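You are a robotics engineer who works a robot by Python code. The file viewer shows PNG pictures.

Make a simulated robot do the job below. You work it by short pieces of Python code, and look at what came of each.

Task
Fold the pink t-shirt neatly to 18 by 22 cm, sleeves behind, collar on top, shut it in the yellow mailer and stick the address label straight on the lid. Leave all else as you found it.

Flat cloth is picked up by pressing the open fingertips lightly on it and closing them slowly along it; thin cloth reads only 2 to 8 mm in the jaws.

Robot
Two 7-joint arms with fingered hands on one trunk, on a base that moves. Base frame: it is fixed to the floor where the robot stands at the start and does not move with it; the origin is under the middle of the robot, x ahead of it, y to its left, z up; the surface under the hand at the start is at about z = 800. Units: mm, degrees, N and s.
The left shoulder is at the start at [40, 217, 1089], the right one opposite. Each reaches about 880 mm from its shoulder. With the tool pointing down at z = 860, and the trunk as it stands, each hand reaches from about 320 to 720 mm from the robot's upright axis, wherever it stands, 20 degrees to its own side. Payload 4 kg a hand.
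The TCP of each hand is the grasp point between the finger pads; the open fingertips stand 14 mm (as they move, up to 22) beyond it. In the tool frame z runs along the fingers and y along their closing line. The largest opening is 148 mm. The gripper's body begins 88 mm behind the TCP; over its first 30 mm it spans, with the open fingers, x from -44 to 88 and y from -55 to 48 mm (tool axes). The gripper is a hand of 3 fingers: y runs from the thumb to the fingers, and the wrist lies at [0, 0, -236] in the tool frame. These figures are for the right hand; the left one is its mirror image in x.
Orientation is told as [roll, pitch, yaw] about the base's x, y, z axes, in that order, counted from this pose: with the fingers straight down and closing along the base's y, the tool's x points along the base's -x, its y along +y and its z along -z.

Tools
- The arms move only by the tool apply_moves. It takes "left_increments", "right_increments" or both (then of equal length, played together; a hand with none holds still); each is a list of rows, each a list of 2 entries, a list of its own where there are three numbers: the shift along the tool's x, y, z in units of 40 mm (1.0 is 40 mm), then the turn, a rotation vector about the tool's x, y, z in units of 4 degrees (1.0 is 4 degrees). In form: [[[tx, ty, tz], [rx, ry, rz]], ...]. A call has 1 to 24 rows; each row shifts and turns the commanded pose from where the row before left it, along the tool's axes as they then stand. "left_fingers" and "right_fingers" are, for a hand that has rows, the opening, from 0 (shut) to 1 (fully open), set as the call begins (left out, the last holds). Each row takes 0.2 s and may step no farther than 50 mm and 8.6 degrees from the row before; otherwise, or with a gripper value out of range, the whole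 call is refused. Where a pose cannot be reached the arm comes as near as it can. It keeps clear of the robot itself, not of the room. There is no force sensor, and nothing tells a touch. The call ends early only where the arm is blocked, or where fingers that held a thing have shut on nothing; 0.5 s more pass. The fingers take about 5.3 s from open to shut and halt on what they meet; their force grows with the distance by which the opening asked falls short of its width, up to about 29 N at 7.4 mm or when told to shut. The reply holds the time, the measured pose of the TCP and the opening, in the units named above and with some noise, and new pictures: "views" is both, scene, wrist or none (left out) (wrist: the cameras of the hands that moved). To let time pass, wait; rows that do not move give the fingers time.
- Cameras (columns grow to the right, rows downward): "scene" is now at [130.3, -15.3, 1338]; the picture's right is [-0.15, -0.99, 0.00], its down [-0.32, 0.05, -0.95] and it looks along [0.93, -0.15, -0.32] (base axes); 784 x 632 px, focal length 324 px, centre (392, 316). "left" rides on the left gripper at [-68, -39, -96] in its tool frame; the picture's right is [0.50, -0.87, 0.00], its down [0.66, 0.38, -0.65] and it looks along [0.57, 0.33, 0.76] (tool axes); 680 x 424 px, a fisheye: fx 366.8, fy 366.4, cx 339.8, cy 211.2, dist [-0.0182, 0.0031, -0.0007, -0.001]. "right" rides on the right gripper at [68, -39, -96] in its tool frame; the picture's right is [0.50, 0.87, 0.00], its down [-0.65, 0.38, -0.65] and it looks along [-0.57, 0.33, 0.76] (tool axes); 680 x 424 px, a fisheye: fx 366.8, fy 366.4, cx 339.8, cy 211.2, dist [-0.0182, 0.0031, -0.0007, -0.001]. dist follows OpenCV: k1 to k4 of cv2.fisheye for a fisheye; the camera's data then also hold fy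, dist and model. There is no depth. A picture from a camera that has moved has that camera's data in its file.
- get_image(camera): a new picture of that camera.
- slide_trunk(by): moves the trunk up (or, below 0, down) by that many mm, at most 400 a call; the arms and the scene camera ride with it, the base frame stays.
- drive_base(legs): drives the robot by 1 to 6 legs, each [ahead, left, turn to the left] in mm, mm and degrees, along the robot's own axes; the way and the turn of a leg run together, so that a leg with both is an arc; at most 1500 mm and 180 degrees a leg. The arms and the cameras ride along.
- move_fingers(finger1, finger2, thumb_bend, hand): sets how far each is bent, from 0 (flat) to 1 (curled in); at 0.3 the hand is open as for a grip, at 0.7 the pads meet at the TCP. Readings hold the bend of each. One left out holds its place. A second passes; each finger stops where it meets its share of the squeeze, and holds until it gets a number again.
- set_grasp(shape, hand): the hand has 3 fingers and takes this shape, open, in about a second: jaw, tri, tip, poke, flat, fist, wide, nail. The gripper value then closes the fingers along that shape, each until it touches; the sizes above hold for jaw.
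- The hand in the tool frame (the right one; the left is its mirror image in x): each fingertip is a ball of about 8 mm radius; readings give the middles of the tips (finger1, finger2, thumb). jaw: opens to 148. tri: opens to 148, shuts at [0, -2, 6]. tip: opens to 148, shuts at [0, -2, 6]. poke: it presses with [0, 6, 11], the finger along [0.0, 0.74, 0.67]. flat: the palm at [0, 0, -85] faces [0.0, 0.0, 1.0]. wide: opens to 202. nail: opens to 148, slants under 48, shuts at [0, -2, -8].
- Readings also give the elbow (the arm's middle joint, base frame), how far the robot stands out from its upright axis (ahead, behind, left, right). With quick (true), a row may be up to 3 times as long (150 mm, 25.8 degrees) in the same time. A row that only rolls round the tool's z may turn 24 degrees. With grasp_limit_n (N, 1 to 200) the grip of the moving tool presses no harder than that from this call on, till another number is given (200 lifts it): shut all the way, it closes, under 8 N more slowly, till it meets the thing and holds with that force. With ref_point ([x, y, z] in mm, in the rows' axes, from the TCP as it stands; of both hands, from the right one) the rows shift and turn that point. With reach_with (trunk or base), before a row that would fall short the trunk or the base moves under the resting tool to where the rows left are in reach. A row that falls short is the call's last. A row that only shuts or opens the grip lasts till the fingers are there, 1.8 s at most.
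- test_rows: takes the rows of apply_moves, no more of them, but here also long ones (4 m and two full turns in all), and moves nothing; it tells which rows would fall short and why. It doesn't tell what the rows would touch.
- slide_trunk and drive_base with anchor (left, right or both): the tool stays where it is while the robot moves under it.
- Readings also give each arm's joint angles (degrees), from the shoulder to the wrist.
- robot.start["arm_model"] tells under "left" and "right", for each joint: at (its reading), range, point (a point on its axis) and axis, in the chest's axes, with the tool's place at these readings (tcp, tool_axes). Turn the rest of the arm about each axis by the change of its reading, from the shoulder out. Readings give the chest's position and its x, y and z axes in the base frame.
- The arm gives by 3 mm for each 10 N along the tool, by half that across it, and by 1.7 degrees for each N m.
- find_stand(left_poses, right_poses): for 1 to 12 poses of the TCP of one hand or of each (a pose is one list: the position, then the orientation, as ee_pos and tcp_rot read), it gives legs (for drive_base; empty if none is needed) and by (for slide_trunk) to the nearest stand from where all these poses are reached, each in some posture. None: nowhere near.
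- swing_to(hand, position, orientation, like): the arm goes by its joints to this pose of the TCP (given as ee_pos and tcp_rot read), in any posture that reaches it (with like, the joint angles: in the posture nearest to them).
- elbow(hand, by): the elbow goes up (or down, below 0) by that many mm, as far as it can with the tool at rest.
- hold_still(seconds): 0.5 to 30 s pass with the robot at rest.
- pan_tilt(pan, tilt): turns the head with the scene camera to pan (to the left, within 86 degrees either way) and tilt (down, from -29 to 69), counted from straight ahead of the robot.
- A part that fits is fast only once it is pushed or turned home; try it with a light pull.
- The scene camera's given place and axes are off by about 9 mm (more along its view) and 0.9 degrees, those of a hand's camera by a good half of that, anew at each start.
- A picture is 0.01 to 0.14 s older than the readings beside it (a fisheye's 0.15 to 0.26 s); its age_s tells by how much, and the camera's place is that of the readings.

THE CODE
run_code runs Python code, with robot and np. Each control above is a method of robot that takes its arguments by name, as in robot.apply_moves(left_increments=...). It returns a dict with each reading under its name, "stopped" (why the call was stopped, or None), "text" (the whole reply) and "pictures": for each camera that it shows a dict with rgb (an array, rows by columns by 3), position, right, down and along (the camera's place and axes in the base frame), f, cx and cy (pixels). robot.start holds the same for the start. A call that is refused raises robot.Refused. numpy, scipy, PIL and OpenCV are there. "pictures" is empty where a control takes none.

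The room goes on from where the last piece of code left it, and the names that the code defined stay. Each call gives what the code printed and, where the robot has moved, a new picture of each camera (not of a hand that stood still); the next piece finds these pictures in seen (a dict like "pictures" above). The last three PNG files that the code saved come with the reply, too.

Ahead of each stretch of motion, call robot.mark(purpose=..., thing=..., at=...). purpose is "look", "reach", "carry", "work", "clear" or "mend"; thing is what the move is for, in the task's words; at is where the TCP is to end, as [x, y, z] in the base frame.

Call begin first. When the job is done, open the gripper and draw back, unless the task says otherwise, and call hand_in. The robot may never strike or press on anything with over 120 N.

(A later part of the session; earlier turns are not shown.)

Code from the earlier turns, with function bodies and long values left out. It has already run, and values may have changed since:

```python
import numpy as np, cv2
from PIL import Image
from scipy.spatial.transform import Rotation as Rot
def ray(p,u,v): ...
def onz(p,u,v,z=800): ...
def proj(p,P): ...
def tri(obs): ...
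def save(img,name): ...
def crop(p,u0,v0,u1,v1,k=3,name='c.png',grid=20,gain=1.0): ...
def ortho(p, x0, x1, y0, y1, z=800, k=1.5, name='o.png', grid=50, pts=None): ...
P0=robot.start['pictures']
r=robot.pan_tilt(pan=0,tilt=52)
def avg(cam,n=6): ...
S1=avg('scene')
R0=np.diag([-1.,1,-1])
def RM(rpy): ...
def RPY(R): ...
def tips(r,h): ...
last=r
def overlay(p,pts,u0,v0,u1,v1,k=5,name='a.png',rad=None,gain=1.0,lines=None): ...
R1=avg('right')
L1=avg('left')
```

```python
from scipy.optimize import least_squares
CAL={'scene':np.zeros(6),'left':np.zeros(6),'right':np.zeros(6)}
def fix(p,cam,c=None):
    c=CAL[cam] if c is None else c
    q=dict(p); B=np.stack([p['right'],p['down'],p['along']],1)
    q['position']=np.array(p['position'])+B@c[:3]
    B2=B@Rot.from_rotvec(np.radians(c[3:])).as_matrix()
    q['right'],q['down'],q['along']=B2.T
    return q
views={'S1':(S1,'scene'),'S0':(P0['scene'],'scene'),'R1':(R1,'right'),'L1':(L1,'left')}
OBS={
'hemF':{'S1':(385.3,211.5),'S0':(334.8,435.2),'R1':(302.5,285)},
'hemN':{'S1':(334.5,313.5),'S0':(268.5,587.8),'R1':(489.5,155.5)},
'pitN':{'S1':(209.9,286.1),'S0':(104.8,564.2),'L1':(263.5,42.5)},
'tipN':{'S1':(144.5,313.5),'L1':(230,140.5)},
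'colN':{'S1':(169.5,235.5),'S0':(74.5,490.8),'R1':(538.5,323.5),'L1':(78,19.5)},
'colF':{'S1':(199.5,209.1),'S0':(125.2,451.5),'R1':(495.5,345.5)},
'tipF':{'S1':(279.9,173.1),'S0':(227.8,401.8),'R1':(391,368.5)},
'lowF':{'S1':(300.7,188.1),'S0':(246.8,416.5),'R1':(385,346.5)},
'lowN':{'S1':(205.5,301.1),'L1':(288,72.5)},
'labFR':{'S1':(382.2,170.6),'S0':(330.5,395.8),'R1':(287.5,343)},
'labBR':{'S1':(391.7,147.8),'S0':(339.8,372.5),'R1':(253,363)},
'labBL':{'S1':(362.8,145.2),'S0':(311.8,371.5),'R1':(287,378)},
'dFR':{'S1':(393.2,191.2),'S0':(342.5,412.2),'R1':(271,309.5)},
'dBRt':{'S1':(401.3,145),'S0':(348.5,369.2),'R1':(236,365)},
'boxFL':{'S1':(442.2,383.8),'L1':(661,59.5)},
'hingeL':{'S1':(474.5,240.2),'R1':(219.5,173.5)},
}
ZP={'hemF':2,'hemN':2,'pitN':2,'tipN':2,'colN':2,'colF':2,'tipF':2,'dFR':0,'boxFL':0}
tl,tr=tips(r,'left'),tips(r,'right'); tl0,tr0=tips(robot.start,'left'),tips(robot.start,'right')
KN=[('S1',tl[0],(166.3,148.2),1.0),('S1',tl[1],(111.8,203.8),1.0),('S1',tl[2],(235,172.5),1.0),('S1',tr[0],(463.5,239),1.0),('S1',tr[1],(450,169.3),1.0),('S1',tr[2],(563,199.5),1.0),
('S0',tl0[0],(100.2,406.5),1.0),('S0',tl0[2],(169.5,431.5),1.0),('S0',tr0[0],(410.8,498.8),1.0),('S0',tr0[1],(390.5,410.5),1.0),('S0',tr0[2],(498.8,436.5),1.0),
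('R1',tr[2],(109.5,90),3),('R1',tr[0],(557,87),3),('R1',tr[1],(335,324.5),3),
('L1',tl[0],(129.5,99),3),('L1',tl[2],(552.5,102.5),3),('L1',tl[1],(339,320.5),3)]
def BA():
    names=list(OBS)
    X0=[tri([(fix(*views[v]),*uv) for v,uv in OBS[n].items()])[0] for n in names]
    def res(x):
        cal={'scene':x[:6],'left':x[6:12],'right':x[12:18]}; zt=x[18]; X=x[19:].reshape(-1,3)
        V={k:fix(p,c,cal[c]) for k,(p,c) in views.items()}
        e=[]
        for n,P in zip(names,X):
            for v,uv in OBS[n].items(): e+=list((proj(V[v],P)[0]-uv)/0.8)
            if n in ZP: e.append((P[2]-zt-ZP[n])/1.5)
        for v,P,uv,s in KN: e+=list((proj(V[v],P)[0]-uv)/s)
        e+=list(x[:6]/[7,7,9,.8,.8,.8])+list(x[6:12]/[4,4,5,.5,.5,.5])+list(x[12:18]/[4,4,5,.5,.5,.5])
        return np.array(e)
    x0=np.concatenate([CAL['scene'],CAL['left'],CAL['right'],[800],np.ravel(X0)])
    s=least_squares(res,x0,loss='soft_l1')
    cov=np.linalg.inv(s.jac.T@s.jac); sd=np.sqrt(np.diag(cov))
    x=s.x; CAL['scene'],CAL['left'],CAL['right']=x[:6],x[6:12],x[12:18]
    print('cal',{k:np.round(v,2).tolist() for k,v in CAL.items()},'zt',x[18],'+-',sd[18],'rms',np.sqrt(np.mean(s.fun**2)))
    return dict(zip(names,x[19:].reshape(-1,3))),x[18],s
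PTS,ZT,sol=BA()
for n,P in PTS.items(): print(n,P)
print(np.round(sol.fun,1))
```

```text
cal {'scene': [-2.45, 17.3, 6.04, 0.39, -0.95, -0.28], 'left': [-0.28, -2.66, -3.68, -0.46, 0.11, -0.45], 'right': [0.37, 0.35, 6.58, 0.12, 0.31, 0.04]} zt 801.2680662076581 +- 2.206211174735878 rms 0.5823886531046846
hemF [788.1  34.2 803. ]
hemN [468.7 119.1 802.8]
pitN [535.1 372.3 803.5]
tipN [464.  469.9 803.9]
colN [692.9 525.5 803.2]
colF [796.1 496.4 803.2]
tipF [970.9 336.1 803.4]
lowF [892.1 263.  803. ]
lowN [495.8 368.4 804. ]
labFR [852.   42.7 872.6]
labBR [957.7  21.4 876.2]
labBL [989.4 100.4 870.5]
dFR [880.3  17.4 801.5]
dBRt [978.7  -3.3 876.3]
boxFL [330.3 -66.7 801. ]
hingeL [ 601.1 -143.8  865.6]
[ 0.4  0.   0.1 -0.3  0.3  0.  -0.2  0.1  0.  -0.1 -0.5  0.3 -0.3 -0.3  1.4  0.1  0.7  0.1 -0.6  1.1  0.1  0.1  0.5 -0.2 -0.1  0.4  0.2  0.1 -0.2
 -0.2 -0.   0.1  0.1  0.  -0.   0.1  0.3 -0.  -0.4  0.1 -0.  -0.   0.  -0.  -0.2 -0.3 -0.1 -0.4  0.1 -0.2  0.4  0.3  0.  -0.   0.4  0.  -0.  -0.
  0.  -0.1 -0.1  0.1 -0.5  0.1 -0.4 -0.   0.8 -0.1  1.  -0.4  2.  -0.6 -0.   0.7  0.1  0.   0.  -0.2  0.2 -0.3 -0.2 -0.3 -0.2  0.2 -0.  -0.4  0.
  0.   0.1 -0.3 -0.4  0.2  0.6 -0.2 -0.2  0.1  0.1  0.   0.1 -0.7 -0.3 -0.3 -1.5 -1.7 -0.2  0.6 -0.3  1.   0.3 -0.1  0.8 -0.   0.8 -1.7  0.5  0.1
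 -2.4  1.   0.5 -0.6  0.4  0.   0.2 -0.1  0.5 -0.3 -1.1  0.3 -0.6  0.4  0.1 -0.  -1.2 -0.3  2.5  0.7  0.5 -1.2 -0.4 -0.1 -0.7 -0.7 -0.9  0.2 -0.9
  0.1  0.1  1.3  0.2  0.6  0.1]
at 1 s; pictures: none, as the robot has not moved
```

```python
S1f=fix(S1,'scene'); S0f=fix(P0['scene'],'scene'); R1f=fix(R1,'right'); L1f=fix(L1,'left')
# table edge
e1=onz(L1f,28.5,224.5,801); e2=onz(L1f,670,83.5,801); e3=onz(S1f,770,493,801)
print(e1,e2,e3, np.degrees(np.arctan2(*(e1-e3)[:2])), np.degrees(np.arctan2(*(e1-e2)[:2])))
TH=-15.0
def T2B(p):
    c,s=np.cos(np.radians(TH)),np.sin(np.radians(TH)); p=np.array(p,float)
    return p@np.array([[c,s,0],[-s,c,0],[0,0,1]])
def B2T(p):
    c,s=np.cos(np.radians(TH)),np.sin(np.radians(TH)); p=np.array(p,float)
    return p@np.array([[c,-s,0],[s,c,0],[0,0,1]])
def orthoT(p,x0,x1,y0,y1,z=803,k=1.5,name='o.png',grid=50,pts=None,gain=1.0,lines=None):
    xs=np.arange(x1,x0,-1/k); ys=np.arange(y1,y0,-1/k)
    X,Y=np.meshgrid(xs,ys,indexing='ij')
    uv=proj(p,T2B(np.stack([X.ravel(),Y.ravel(),np.full(X.size,z)],-1))).reshape(X.shape+(2,)).astype(np.float32)
    c=cv2.remap(np.ascontiguousarray(p['rgb']),uv[...,0],uv[...,1],cv2.INTER_CUBIC)
    raw=c.copy()
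    if gain!=1: c=np.clip(c*float(gain),0,255).astype(np.uint8)
    if grid:
        o=c.copy()
        for x in range(int(np.ceil(x0/grid))*grid,int(x1),grid):
            rr=int(round((x1-x)*k)); cv2.line(o,(0,rr),(c.shape[1],rr),(255,255,255),1)
            for w in (c,o): cv2.putText(w,str(x),(2,rr-2),0,0.4,(255,255,255),1)
        for y in range(int(np.ceil(y0/grid))*grid,int(y1),grid):
            rr=int(round((y1-y)*k)); cv2.line(o,(rr,0),(rr,c.shape[0]),(255,255,255),1)
            for w in (c,o): cv2.putText(w,str(y),(rr+2,12),0,0.4,(255,255,255),1)
        c=cv2.addWeighted(c,0.75,o,0.25,0)
    f=lambda q:(int(round((y1-q[1])*k)),int(round((x1-q[0])*k)))
    if pts is not None:
        for q in pts: cv2.circle(c,f(q),3,(0,0,255),1)
    if lines is not None:
        for a,b in lines: cv2.line(c,f(a),f(b),(0,0,255),1)
    if name: save(c,name)
    return raw
for n,P in PTS.items(): print(n,B2T(P))
print(B2T(e1),B2T(e2),B2T(e3))
orthoT(S1f,150,1150,-500,1100,k=0.9,name='a.png')
orthoT(S1f,280,920,180,720,k=2,name='b.png')
# floor things
for uv in [(152,403),(183,412),(665,520),(610,535),(780,530)]: print('floor',uv,B2T(onz(S1f,*uv,0)))
print('base',[onz(L1f,*uv,300) for uv in [(427,120),(445,155),(495,175),(467,147)]])
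```

```text
[561.  928.8 801. ] [288.3 -82.8 801. ] [ 183.9 -469.9  801. ] 15.090214778633852 15.087068044404074
hemF [752.4 237.  803. ]
hemN [421.9 236.3 802.8]
pitN [420.5 498.1 803.5]
tipN [326.5 574.  803.9]
colN [533.3 686.9 803.2]
colF [640.5 685.5 803.2]
tipF [850.8 576.  803.4]
lowF [793.7 484.9 803. ]
lowN [383.6 484.1 804. ]
labFR [811.9 261.8 872.6]
labBR [919.5 268.6 876.2]
labBL [929.7 353.  870.5]
dFR [845.8 244.7 801.5]
dBRt [946.2 250.1 876.3]
boxFL [336.3  21.  801. ]
hingeL [617.8  16.7 865.6]
[ 301.5 1042.4  801. ] [299.9  -5.3 801. ] [ 299.2 -406.3  801. ]
floor (152, 403) [ 343.9 1145.3    0. ]
floor (183, 412) [346.  995.6   0. ]
floor (665, 520) [ 465.6 -791.7    0. ]
floor (610, 535) [ 371.8 -612.5    0. ]
floor (780, 530) [  536.4 -1142.1     0. ]
base [array([ 89.5, 276.2, 300. ]), array([-38.3, 271.1, 300. ]), array([-180.9,  151.2,  300. ]), array([-42.8, 203.4, 300. ])]
at 1 s; pictures: a.png, b.png
```

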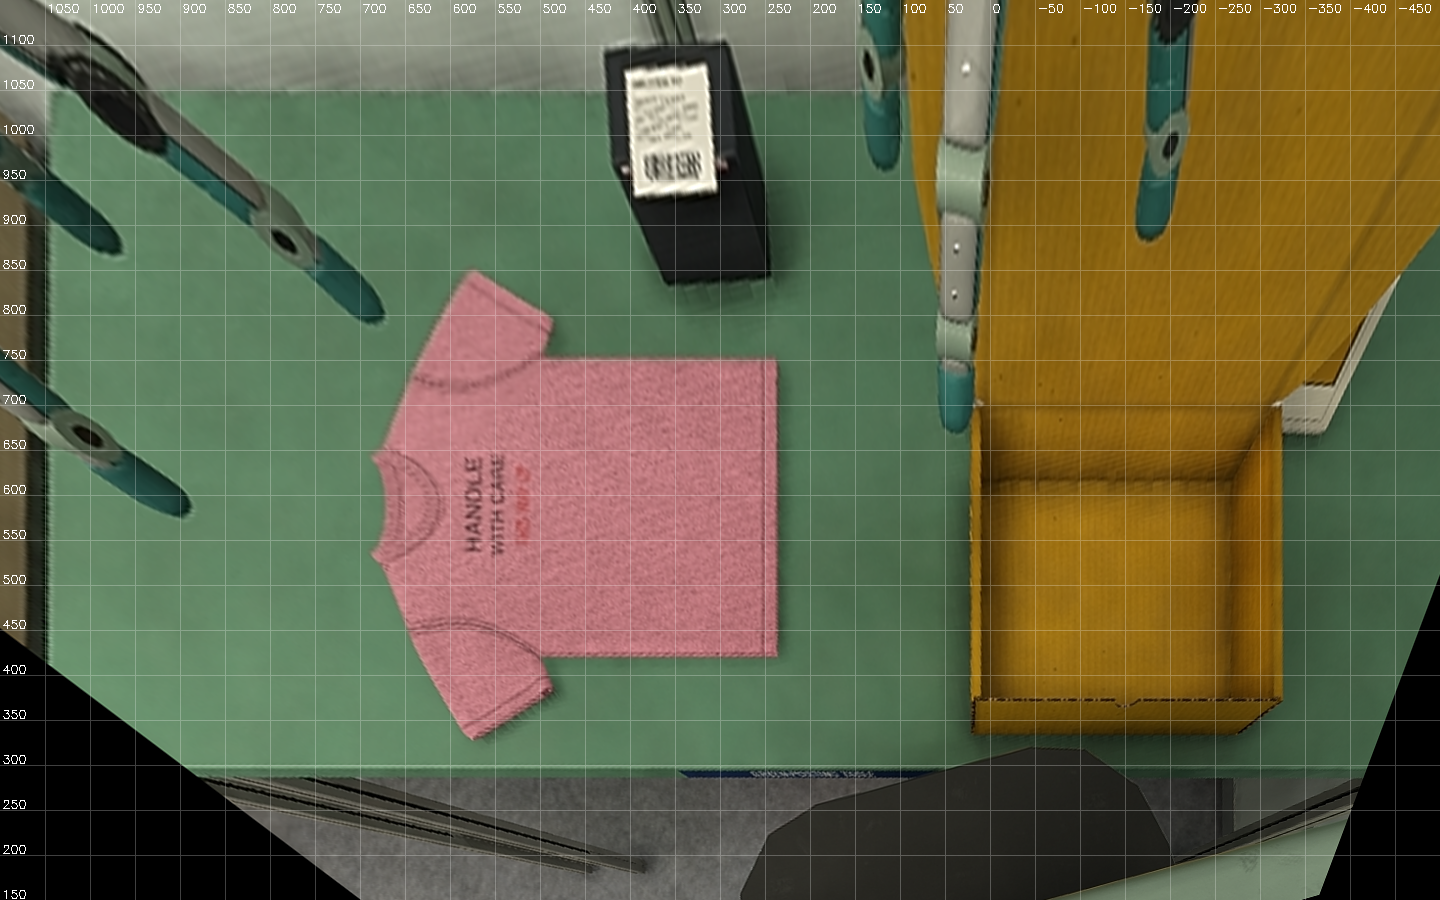

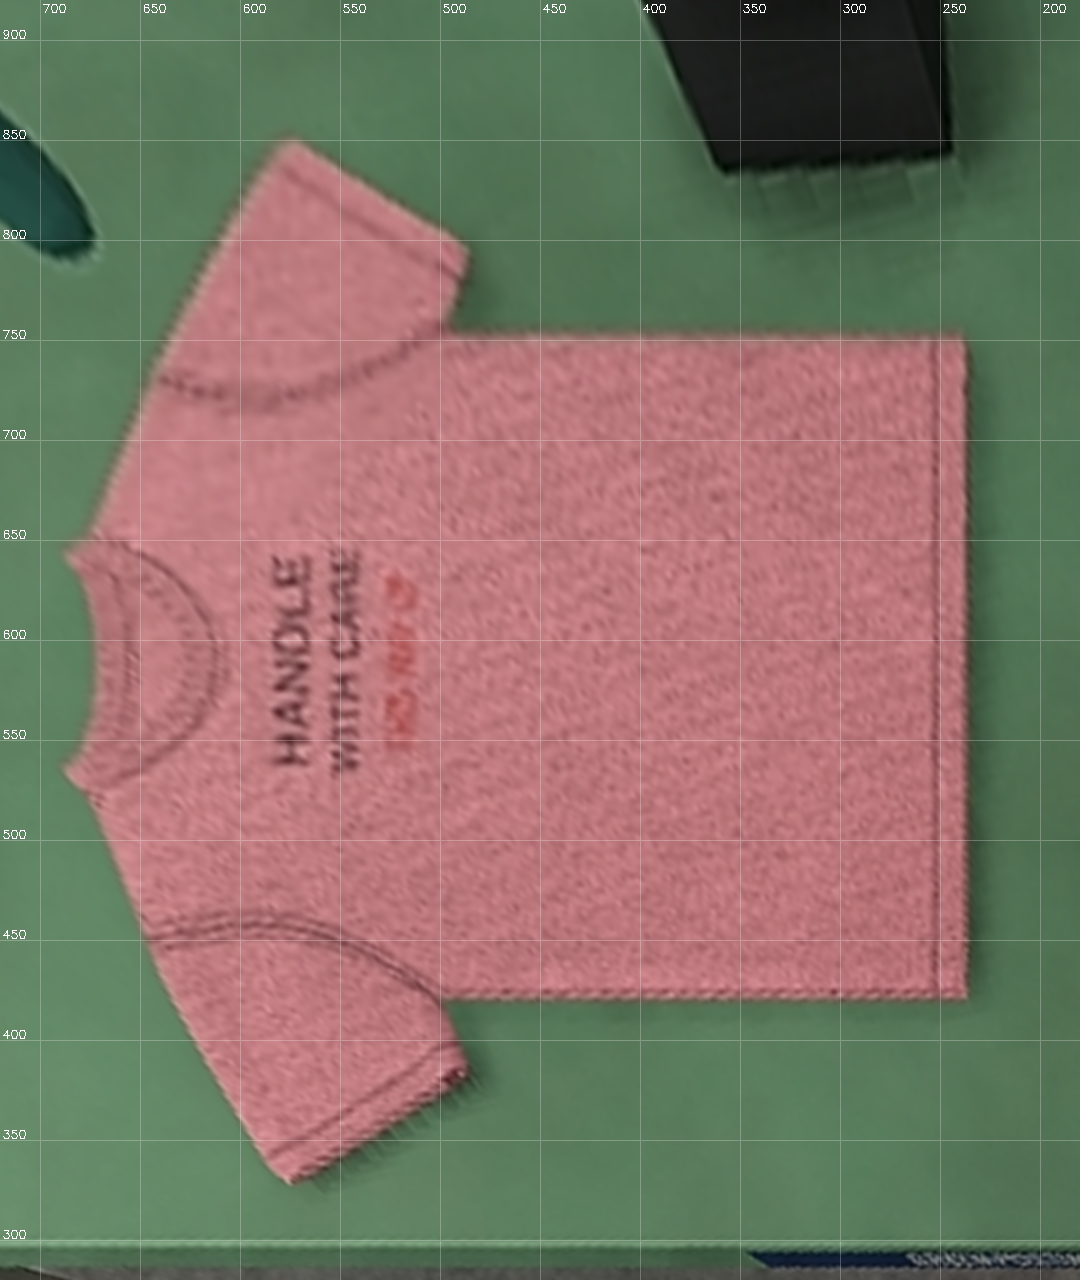

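```python
crop(L1,400,60,680,424,k=3,name='a.png',gain=2.5)
crop(S1,160,370,660,560,k=2,name='b.png',gain=3)
for z in [700,800,900,950,1000,1050]:
    print(z,[onz(S1f,*uv,z)[:2] for uv in [(320,403),(485,404),(232,452),(577,460),(197,535),(608,540)]])
AM=robot.start['arm_model']
def fk(h,q):
    m=AM[h]; R=np.eye(3); t=np.zeros(3); pts=[]
    for i in range(7):
        a=np.array(m['axis'][i]); a/=np.linalg.norm(a); p=np.array(m['point'][i])
        pts.append(R@p+t)
        Ri=Rot.from_rotvec(a*np.radians(q[i]-m['at'][i])).as_matrix()
        t=R@(p-Ri@p)+t; R=R@Ri
    return R@np.array(m['tcp'])+t, R@np.array(m['tool_axes']).T, np.array(pts)
for h in ['left','right']:
    p,R,pts=fk(h,AM[h]['at']); print(h,p,np.linalg.norm(pts[3]-pts[1]),np.linalg.norm(pts[5]-pts[3]),np.linalg.norm(p-pts[5]))
def tp(u,v,z,rpy): return list(T2B([u,v,z]))+list(rpy)
Y=TH+90
L=[tp(488,636,820,[0,0,Y]),tp(360,636,1180,[0,0,Y]),tp(715,636,830,[0,0,Y]),tp(385,570,820,[0,0,Y])]
Rr=[tp(488,265,820,[0,0,Y]),tp(360,265,1180,[0,0,Y]),tp(715,265,830,[0,0,Y]),tp(470,265,820,[0,0,Y])]
print(robot.find_stand(left_poses=L,right_poses=Rr))
```

```text
700 [array([339.6, 145.2]), array([ 341.2, -157.6]), array([251.5, 280.1]), array([ 246.5, -292.6]), array([135.4, 294. ]), array([ 138.4, -300.6])]
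800 [array([297.1, 120.1]), array([ 298.5, -129.2]), array([224.5, 231.3]), array([ 220.5, -240.4]), array([129. , 242.7]), array([ 131.5, -246.9])]
900 [array([254.6,  95.1]), array([ 255.7, -100.8]), array([197.6, 182.4]), array([ 194.4, -188.1]), array([122.5, 191.4]), array([ 124.5, -193.2])]
950 [array([233.4,  82.6]), array([234.3, -86.5]), array([184.2, 158. ]), array([ 181.4, -162. ]), array([119.3, 165.8]), array([ 121. , -166.4])]
1000 [array([212.2,  70.1]), array([213. , -72.3]), array([170.7, 133.6]), array([ 168.4, -135.8]), array([116.1, 140.1]), array([ 117.6, -139.6])]
1050 [array([190.9,  57.6]), array([191.6, -58.1]), array([157.3, 109.1]), array([ 155.4, -109.7]), array([112.9, 114.5]), array([ 114.1, -112.7])]
left [496.6 300.5 -25.2] 366.48005402750096 279.4304385710333 235.70774276633338
right [ 430.2 -107.3  -24.7] 366.446653689183 279.3575128755266 235.70511237561223
{'stopped': None, 'text': 'legs: [[225.0, 450.0, 0.0], [0.0, 0.0, -15.0]]\nby: -100.0', 'legs': [[225.0, 450.0, 0.0], [0.0, 0.0, -15.0]], 'by': -100.0, 'pictures': {}}
at 1 s; pictures: scene, a.png, b.png
```

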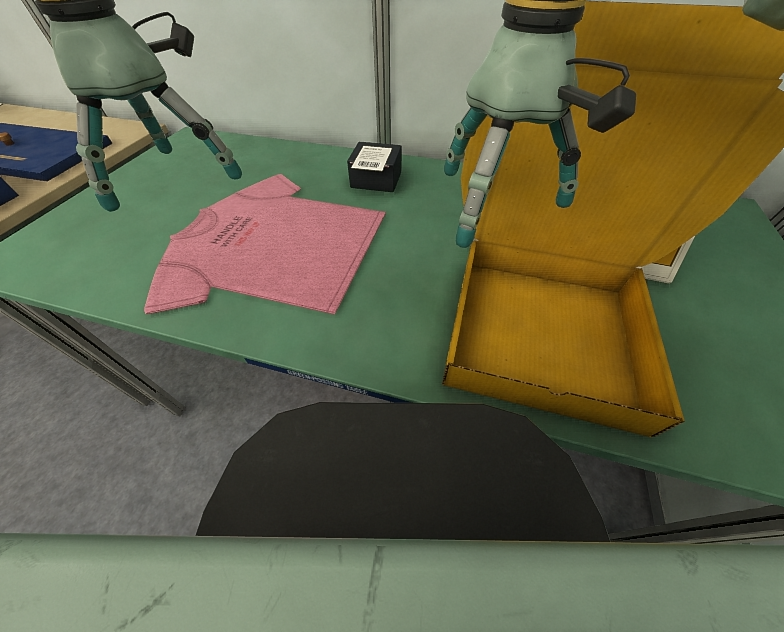

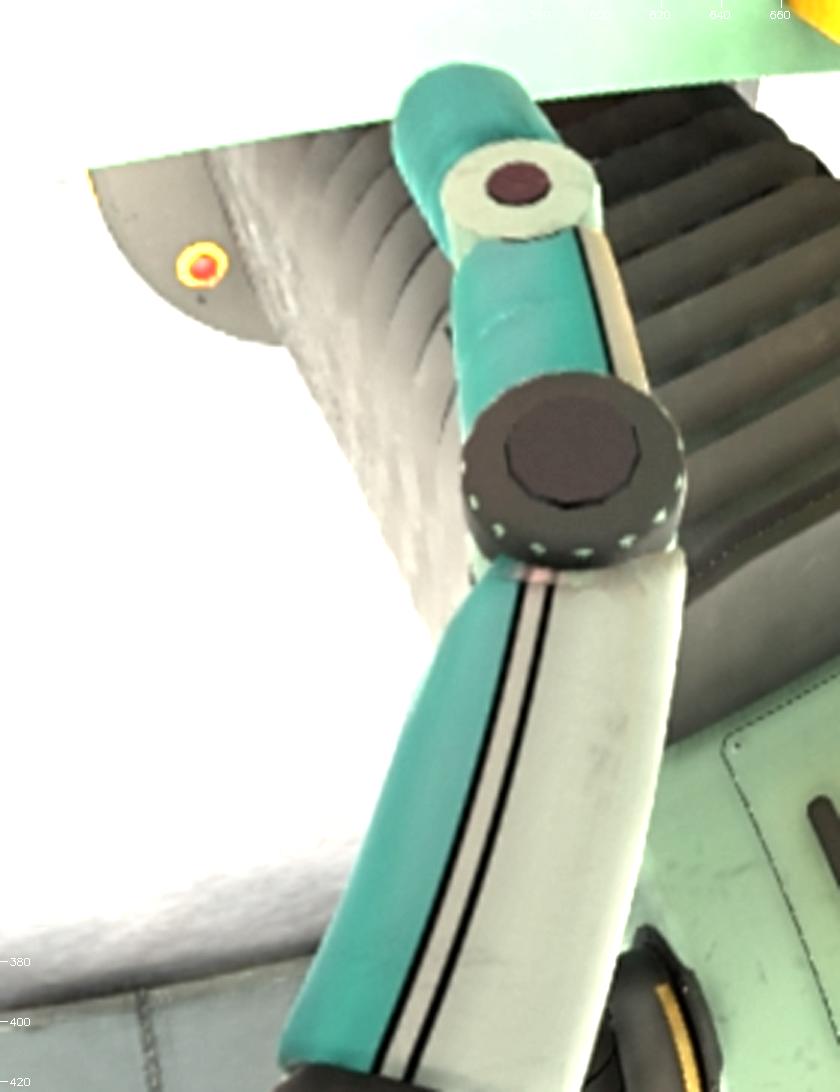

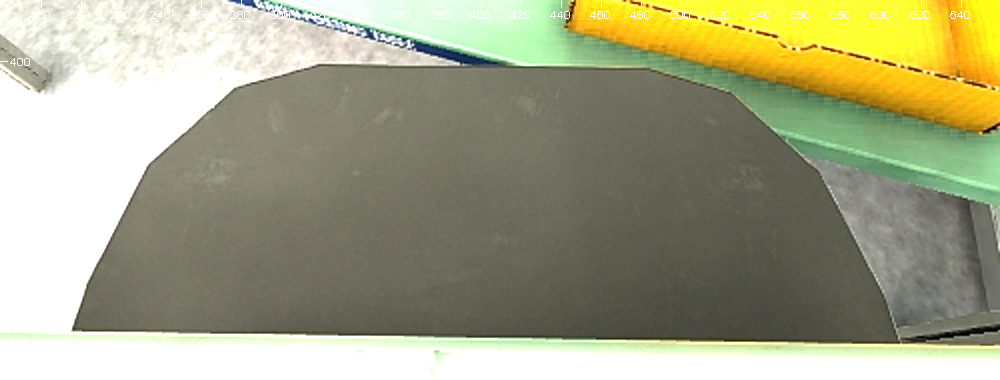

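```python
o=L1f['position']
for uv in [(495,175),(540,268),(470,112),(647,88),(677,118),(625,255),(678,218),(625,308),(679,275),(555,235),(545,120)]:
    d=ray(L1f,*uv)
    print(uv,'ray',np.round(d,3).tolist(),[ (o+d*(x-o[0])/d[0]).round().tolist() for x in (-100,100,150,200)])
```

```text
(495, 175) ray [-0.661, -0.097, -0.744] [[-100.0, 163.0, 391.0], [100.0, 192.0, 616.0], [150.0, 200.0, 672.0], [200.0, 207.0, 728.0]]
(540, 268) ray [-0.837, -0.122, -0.534] [[-100.0, 163.0, 721.0], [100.0, 192.0, 848.0], [150.0, 200.0, 880.0], [200.0, 207.0, 912.0]]
(470, 112) ray [-0.517, -0.102, -0.85] [[-100.0, 128.0, 38.0], [100.0, 168.0, 367.0], [150.0, 178.0, 449.0], [200.0, 188.0, 532.0]]
(647, 88) ray [-0.521, -0.549, -0.653] [[-100.0, -453.0, 303.0], [100.0, -242.0, 554.0], [150.0, -189.0, 617.0], [200.0, -137.0, 679.0]]
(677, 118) ray [-0.574, -0.587, -0.571] [[-100.0, -431.0, 479.0], [100.0, -227.0, 678.0], [150.0, -175.0, 728.0], [200.0, -124.0, 778.0]]
(625, 255) ray [-0.822, -0.344, -0.454] [[-100.0, -22.0, 779.0], [100.0, 62.0, 889.0], [150.0, 83.0, 917.0], [200.0, 104.0, 945.0]]
(678, 218) ray [-0.749, -0.5, -0.435] [[-100.0, -191.0, 760.0], [100.0, -57.0, 876.0], [150.0, -24.0, 905.0], [200.0, 10.0, 934.0]]
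(625, 308) ray [-0.888, -0.3, -0.349] [[-100.0, 33.0, 887.0], [100.0, 101.0, 965.0], [150.0, 118.0, 985.0], [200.0, 135.0, 1005.0]]
(679, 275) ray [-0.827, -0.453, -0.334] [[-100.0, -110.0, 880.0], [100.0, -0.0, 960.0], [150.0, 27.0, 981.0], [200.0, 55.0, 1001.0]]
(555, 235) ray [-0.791, -0.19, -0.581] [[-100.0, 99.0, 655.0], [100.0, 147.0, 802.0], [150.0, 159.0, 839.0], [200.0, 171.0, 876.0]]
(545, 120) ray [-0.576, -0.279, -0.768] [[-100.0, -66.0, 250.0], [100.0, 31.0, 517.0], [150.0, 55.0, 583.0], [200.0, 79.0, 650.0]]
at 1 s; pictures: none, as the robot has not moved
```

```python
def brief(r):
    for h in ['left','right']:
        print(h,B2T(r[h+'_ee_pos']),r[h+'_tcp_rot'],'w',r[h+'_width'],'q',r[h+'_joint angles'],'elb',B2T(r[h+'_elbow']))
    x,y,a=r['robot x, y, heading']; print('robot',B2T([x,y,0])[:2],a,'chest z',r['chest position'][2],'t',r['clock'],'stopped',r['stopped'])
def leg_to(u,v,head=TH):
    x,y,a=last['robot x, y, heading']; D=T2B([u,v,0])[:2]-[x,y]; th=np.radians(head-a); m=np.radians(a)+th/2
    d=np.array([[np.cos(m),np.sin(m)],[-np.sin(m),np.cos(m)]])@D/np.sinc(th/2/np.pi)
    return [float(d[0]),float(d[1]),float(head-a)]
robot.mark(purpose='reach',thing='pink t-shirt',at=list(T2B([498,345,1058])))
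lg=leg_to(52,450); print(lg)
last=robot.drive_base(legs=[lg]); brief(last)
S2=avg('scene'); S2f=fix(S2,'scene')
orthoT(S2f,280,920,180,720,k=1.5,name='b.png',pts=[B2T(P) for P in PTS.values()])
```

```text
[114.71465319352383, 440.7230306788742, -15.1]
left [ 568.8  750.4 1056.2] [-0.1, 0.1, -15.9] w 147.8 q [118.8, 46.0, -97.7, 86.7, -118.4, 131.1, -95.9] elb [ 347.6  908.9 1218. ]
right [ 496.1  343.6 1058.7] [-0.1, 0.2, -16.1] w 147.8 q [110.4, 27.6, -79.2, 101.1, -117.1, 133.7, 119.0] elb [ 406.5   90.3 1212. ]
robot [ 58.2 453.6] -15.9 chest z 1088.1 t 4.7 stopped None
at 5 s; pictures: scene, right, left, b.png
```

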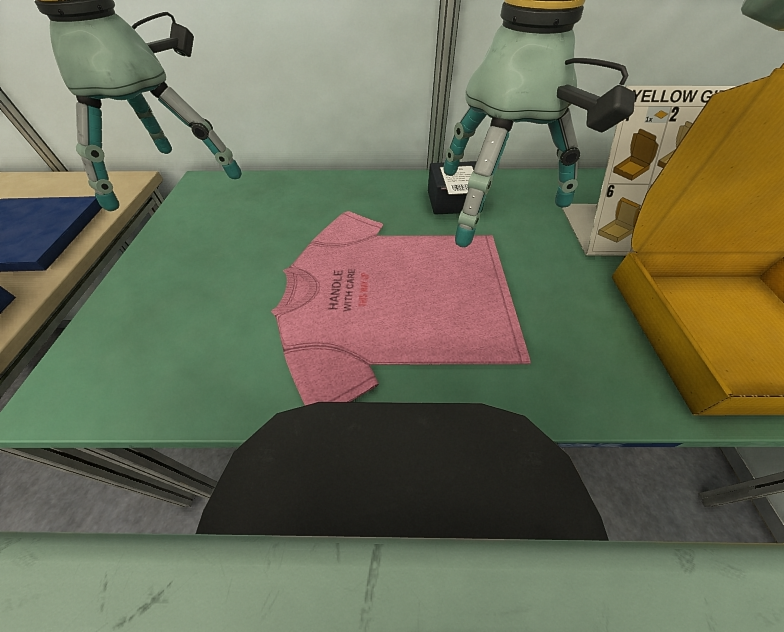

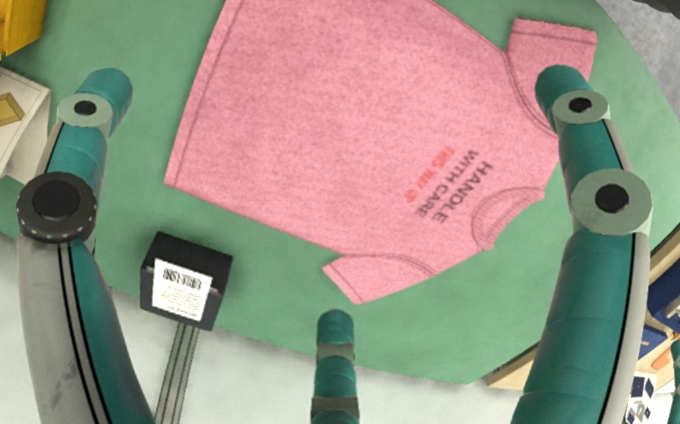

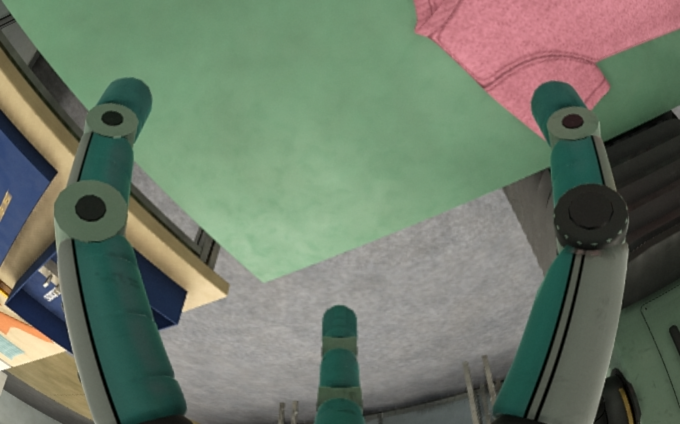

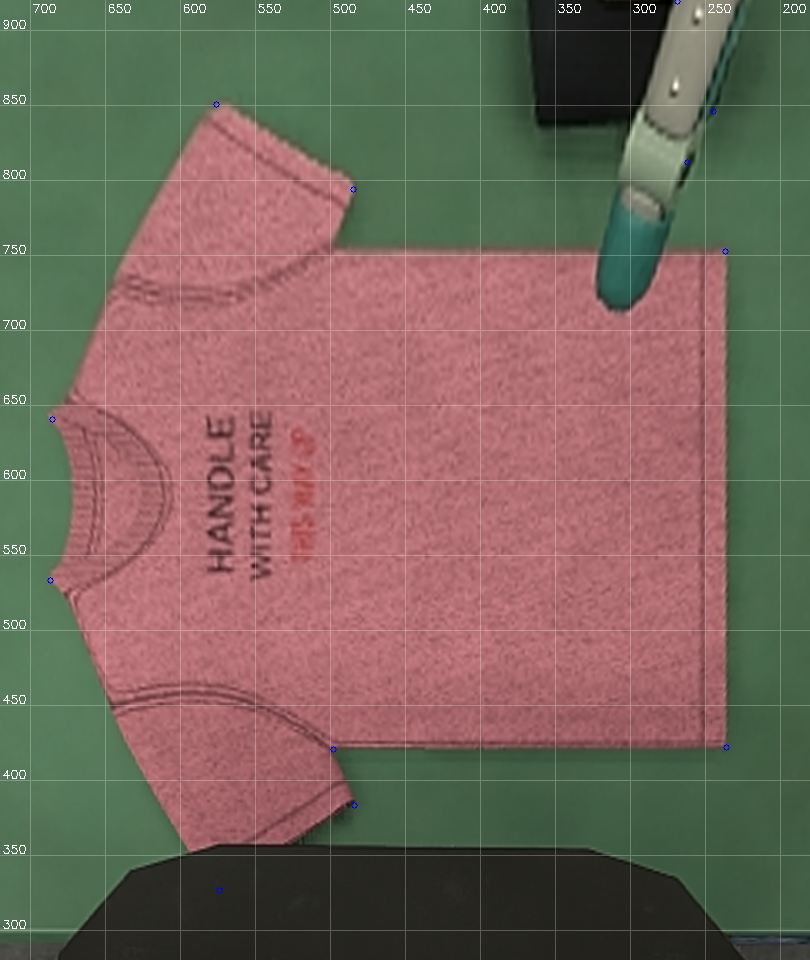

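```python
from scipy.spatial.transform import Slerp
RT=Rot.from_euler('z',TH,degrees=True).as_matrix()   # table -> base
def ori(yaw=90,lean_u=0,lean_v=0):
    # tool orientation in table frame: yaw about z, then fingers lean towards +u / +v (deg)
    R=Rot.from_euler('z',yaw,degrees=True).as_matrix()@R0
    return Rot.from_rotvec(np.radians([lean_v,-lean_u,0])).as_matrix()@R
def meas(h,r=None):
    r=r or last
    return B2T(r[h+'_ee_pos']),RT.T@RM(r[h+'_tcp_rot'])
CMD={h:meas(h) for h in ['left','right']}
def sync():
    for h in CMD: CMD[h]=meas(h)
def rows_of(start,poses):
    p,R=start; rows=[]
    for q,Q in poses:
        rows.append([list(map(float,R.T@(np.array(q)-p)/40)),list(map(float,np.degrees(Rot.from_matrix(R.T@Q).as_rotvec())/4))]); p,R=np.array(q,float),Q
    return rows
def ease(n,a=0.25):
    t=np.linspace(0,1,n+1); v=np.minimum(1,np.minimum((t[1:]+t[:-1])/2,1-(t[1:]+t[:-1])/2)/a+0.15) if a>0 else np.ones(n)
    return np.cumsum(v)/v.sum()
def line(start,end,n,a=0.25):
    sl=Slerp([0,1],Rot.from_matrix([start[1],end[1]]))
    return [(start[0]+(np.array(end[0],float)-start[0])*s,sl(min(s,1)).as_matrix()) for s in ease(n,a)]
def spline(start,wps,n,a=0.2,ts=None):
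    from scipy.interpolate import PchipInterpolator
    P=np.array([start[0]]+[w[0] for w in wps],float); Rs=Rot.from_matrix([start[1]]+[w[1] for w in wps])
    if ts is None:
        d=np.linalg.norm(np.diff(P,axis=0),axis=1)+3*np.degrees((Rs[:-1].inv()*Rs[1:]).magnitude())+1e-6
        ts=np.r_[0,np.cumsum(d)]/d.sum()
    ts=np.array(ts,float); f=PchipInterpolator(ts,P); sl=Slerp(ts,Rs)
    return [(f(min(s,ts[-1])),sl(min(s,ts[-1])).as_matrix()) for s in ease(n,a)]
LOG=[]
def go(L=None,R=None,lf=None,rf=None,test=False,quiet=False,**kw):
    global last
    args={}
    if L is not None: args['left_increments']=rows_of(CMD['left'],L)
    if R is not None: args['right_increments']=rows_of(CMD['right'],R)
    if test:
        for k,v in args.items(): print(k,'max step',max(np.linalg.norm(x[0]) for x in v)*40,max(np.linalg.norm(x[1]) for x in v)*4)
        t=robot.test_rows(**args); print(t['text']); return t
    if lf is not None: args['left_fingers']=float(lf)
    if rf is not None: args['right_fingers']=float(rf)
    last=robot.apply_moves(**args,**kw); LOG.append(last)
    if L is not None: CMD['left']=(np.array(L[-1][0],float),L[-1][1])
    if R is not None: CMD['right']=(np.array(R[-1][0],float),R[-1][1])
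    if not quiet:
      for h,X in (('left',L),('right',R)):
        if X is not None:
            p,Q=meas(h); print(h,'at',p,'err',p-CMD[h][0],'rot err',np.degrees(Rot.from_matrix(Q@CMD[h][1].T).as_rotvec()),'w',last[h+'_width'],'tips',last[h+'_fingertips'],'q',last[h+'_joint angles'])
      print('t',last['clock'],'chest z',last['chest position'][2],'stopped',last['stopped'])
    return last
def mark(purpose,thing,at): robot.mark(purpose=purpose,thing=thing,at=[float(x) for x in T2B(at)])
def V(*a): return np.array(a,float)
crop(S2,560,70,784,280,k=5,name='a.png')
Lp=line(CMD['left'],(V(488,636,850),ori(90)),16); Rp=line(CMD['right'],(V(488,266,850),ori(90)),16)
go(Lp,Rp,test=True)
```

```text
left_increments max step 18.954135389045824 6.91254742508567
right_increments max step 16.94346680649401 6.927759656610874
every row is in reach
left fingertips at the last pose, as now bent (base frame): [[613.0, 566.0, 846.0], [576.0, 429.0, 845.0], [714.0, 466.0, 846.0]]
right fingertips at the last pose, as now bent (base frame): [[481.0, 72.0, 845.0], [518.0, 209.0, 845.0], [618.0, 109.0, 845.0]]
at 5 s; pictures: scene, a.png
```

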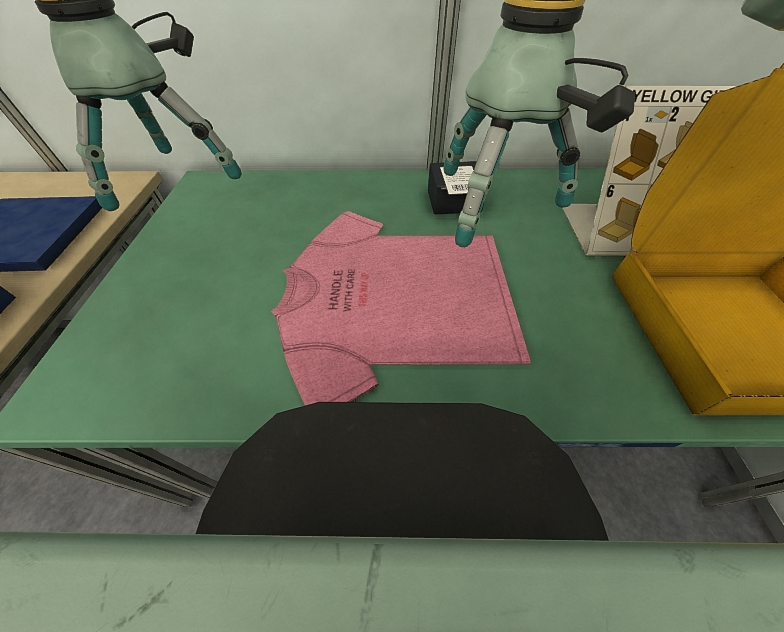

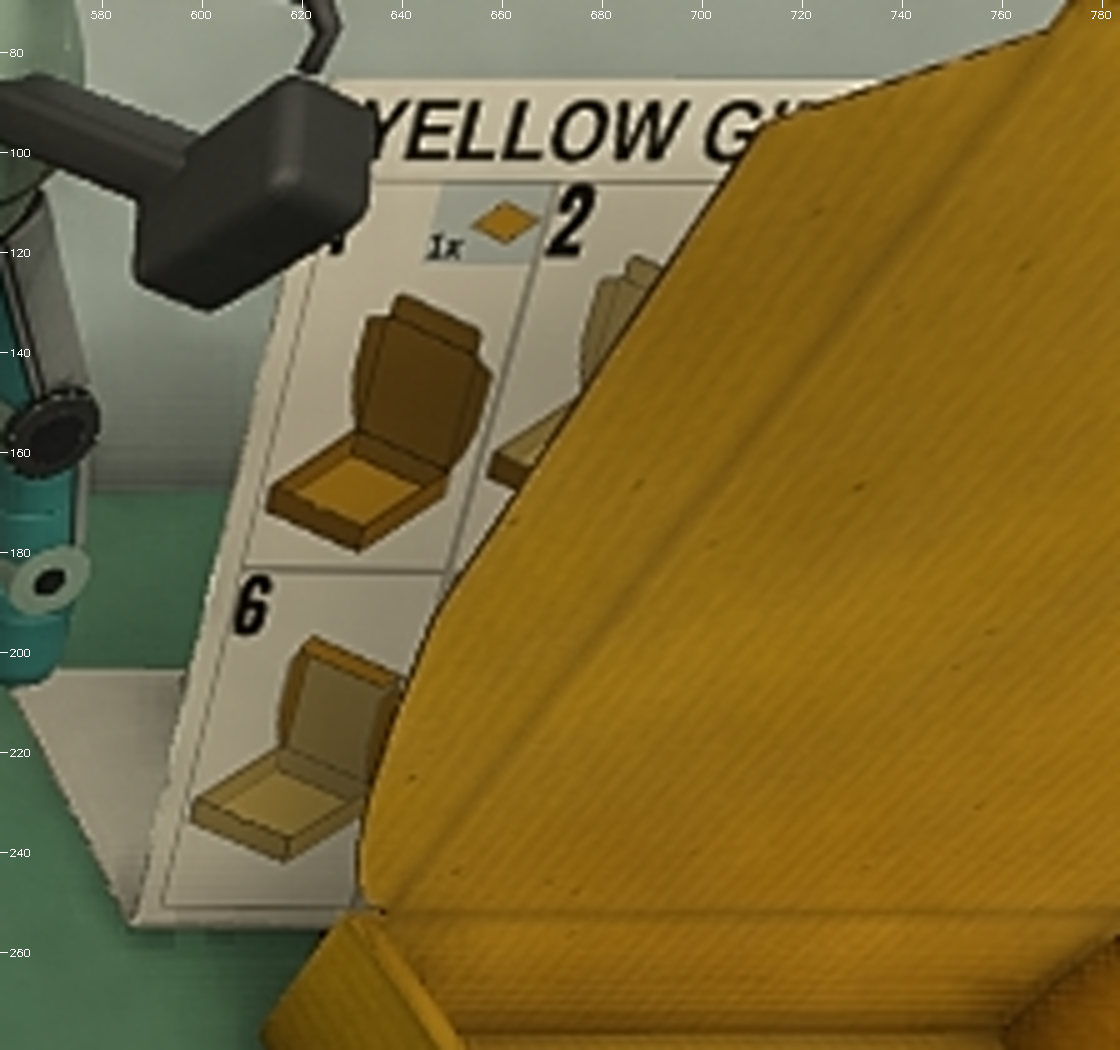

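```python
mark('reach','pink t-shirt',(488,266,850))
go(Lp,Rp,lf=0.28,rf=0.28)
```

```text
left at [486.9 634.3 851. ] err [-1.1 -1.7  1. ] rot err [0.2 0.2 0. ] w 41.8 tips [[-23.9, 14.3, 4.6], [23.4, 14.0, 4.6], [-0.8, -28.8, 6.4]] q [79.5, 42.5, -75.1, 119.3, -137.3, 125.4, 32.2]
right at [487.  265.  850.9] err [-1.  -1.   0.9] rot err [-0.1  0.1 -0.2] w 42.6 tips [[25.2, 13.6, 4.4], [-23.6, 14.0, 5.9], [0.2, -29.5, 5.5]] q [95.1, 42.8, -96.1, 118.1, -120.7, 104.0, 41.7]
t 9.1 chest z 1084.9 stopped None
at 9 s; pictures: scene, right, left
```

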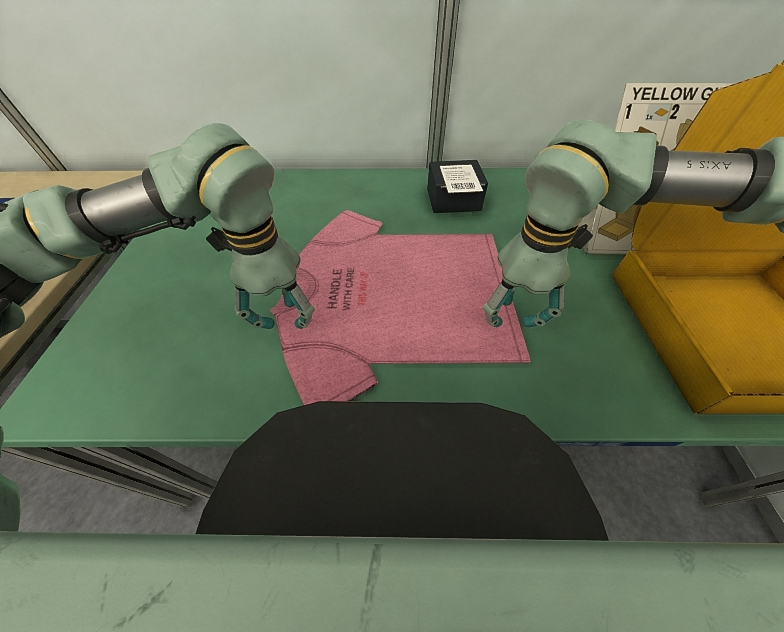

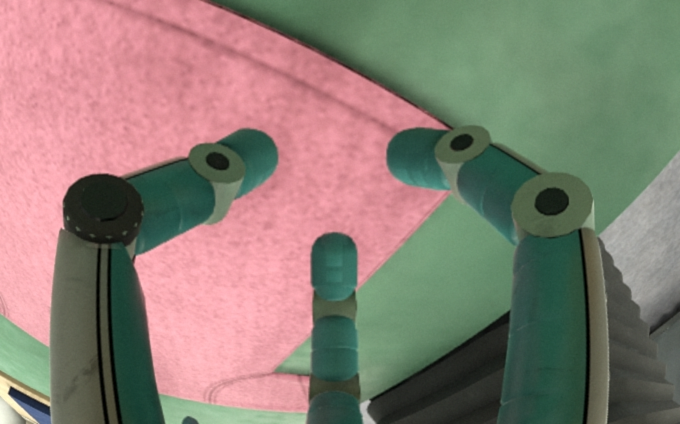

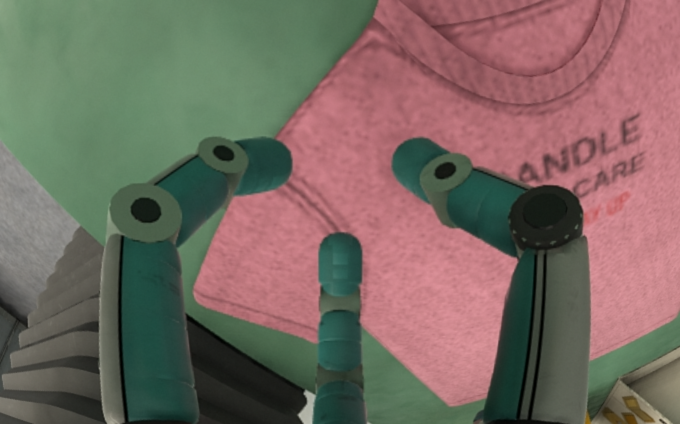

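```python
R2=avg('right'); L2=avg('left'); R2f=fix(R2,'right'); L2f=fix(L2,'left')
def land(h,z=804):
    t=tips(last,h); t[:,2]=z; return t
overlay(R2f,land('right'),150,0,560,300,k=3,name='a.png')
overlay(L2f,land('left'),170,0,640,300,k=3,name='b.png')
a=orthoT(R2f,400,600,200,400,z=804,k=3,name='t1.png',grid=20,pts=B2T(land('right')))
b=orthoT(L2f,400,600,530,730,z=804,k=3,name='t2.png',grid=20,pts=B2T(land('left')))
import os
def side(names,out):
    ims=[np.array(Image.open(n)) for n in names]; H=max(i.shape[0] for i in ims)
    for n in names: os.remove(n)
    save(np.hstack([np.pad(i,((0,H-i.shape[0]),(0,4),(0,0))) for i in ims]),out)
side(['t2.png','t1.png'],'c.png')
```

```text
at 9 s; pictures: a.png, b.png, c.png
```

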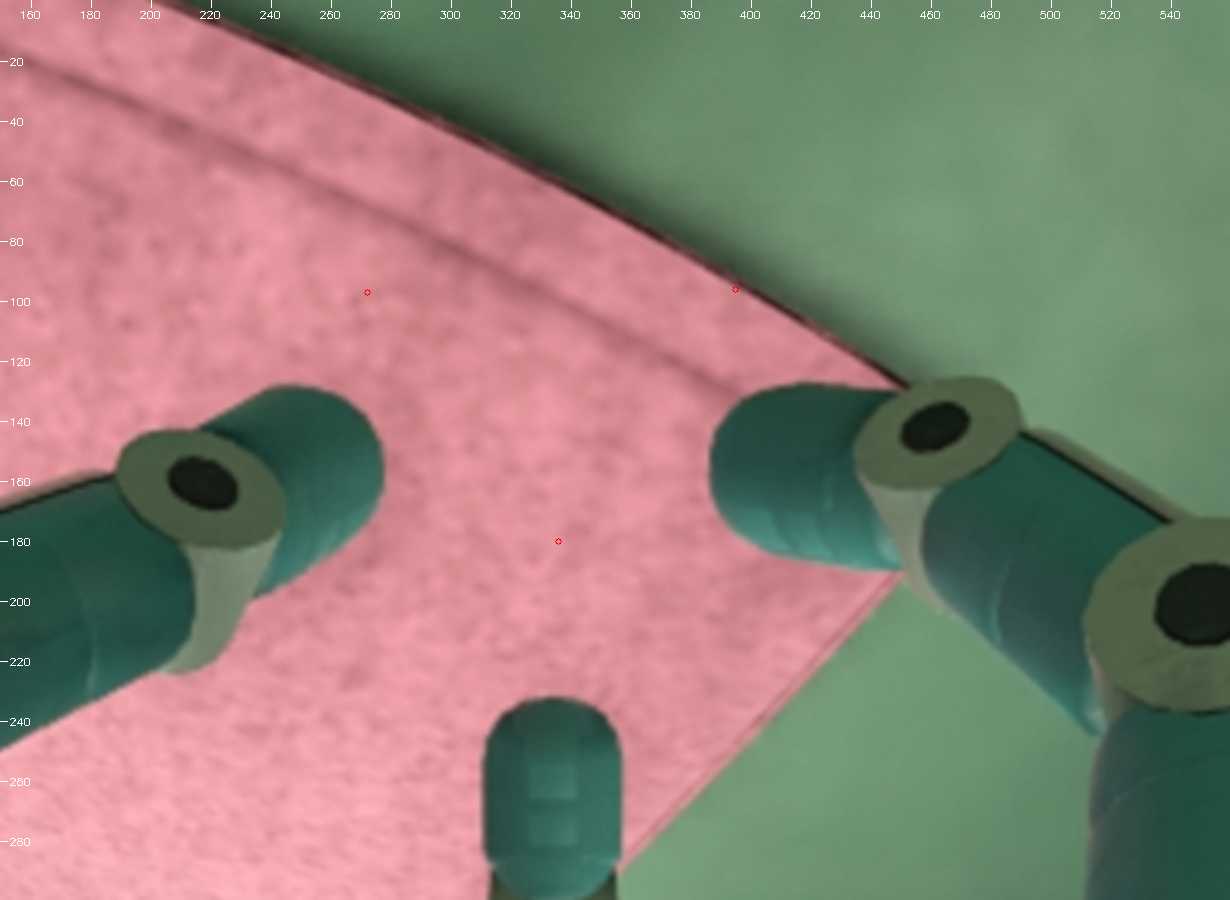

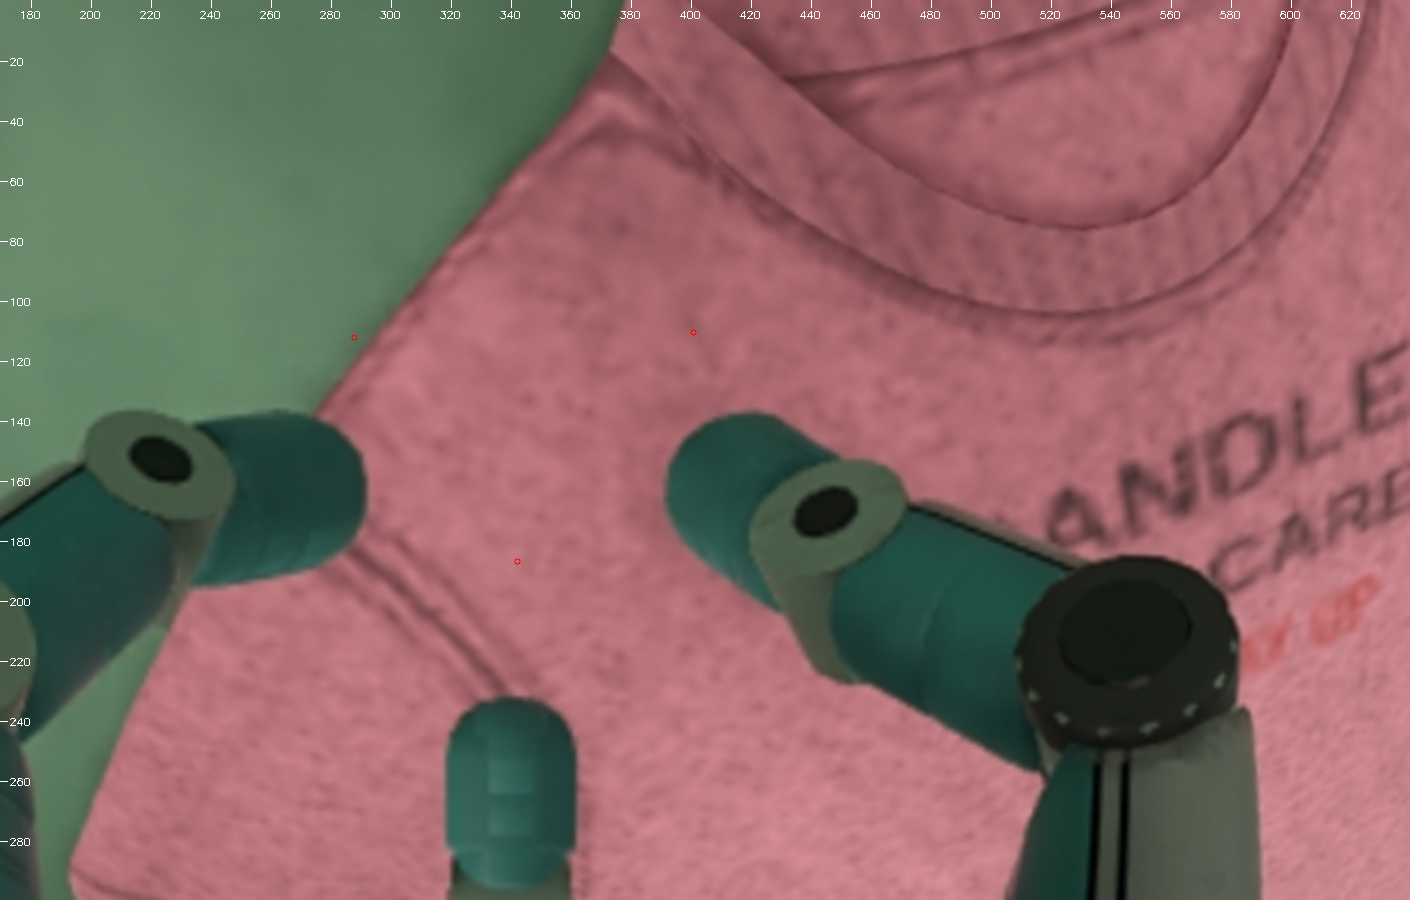

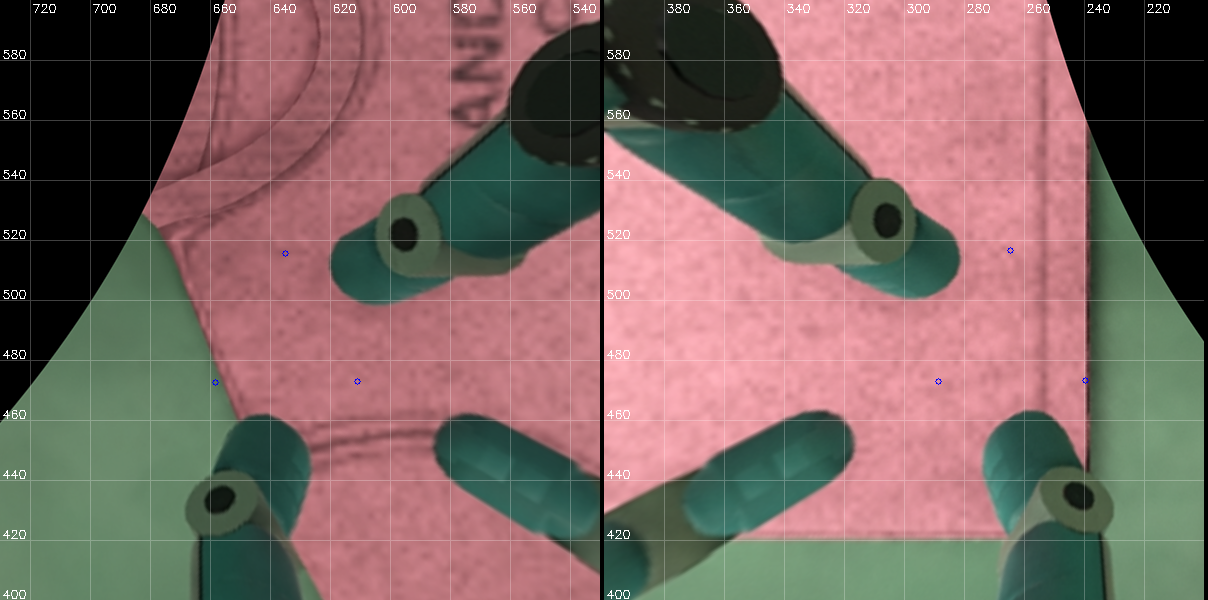

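```python
Lp=line(CMD['left'],(V(488,627,815),ori(90)),6,a=0.5); Rp=line(CMD['right'],(V(488,274,815),ori(90)),6,a=0.5)
mark('reach','pink t-shirt',(488,274,815))
go(Lp,Rp)
```

```text
left at [486.9 625.8 816.8] err [-1.1 -1.2  1.8] rot err [0.2 0.2 0. ] w 41.8 tips [[-23.9, 14.3, 4.6], [23.4, 14.0, 4.6], [-0.8, -28.8, 6.4]] q [75.4, 41.3, -76.6, 118.8, -140.1, 122.2, 34.3]
right at [487.2 272.9 816.4] err [-0.8 -1.1  1.4] rot err [-0.2  0.1 -0.3] w 42.6 tips [[25.2, 13.6, 4.4], [-23.6, 14.0, 5.9], [0.2, -29.5, 5.5]] q [90.8, 41.5, -97.3, 117.6, -124.0, 101.1, 44.3]
t 10.8 chest z 1084.9 stopped None
at 11 s; pictures: scene, right, left
```

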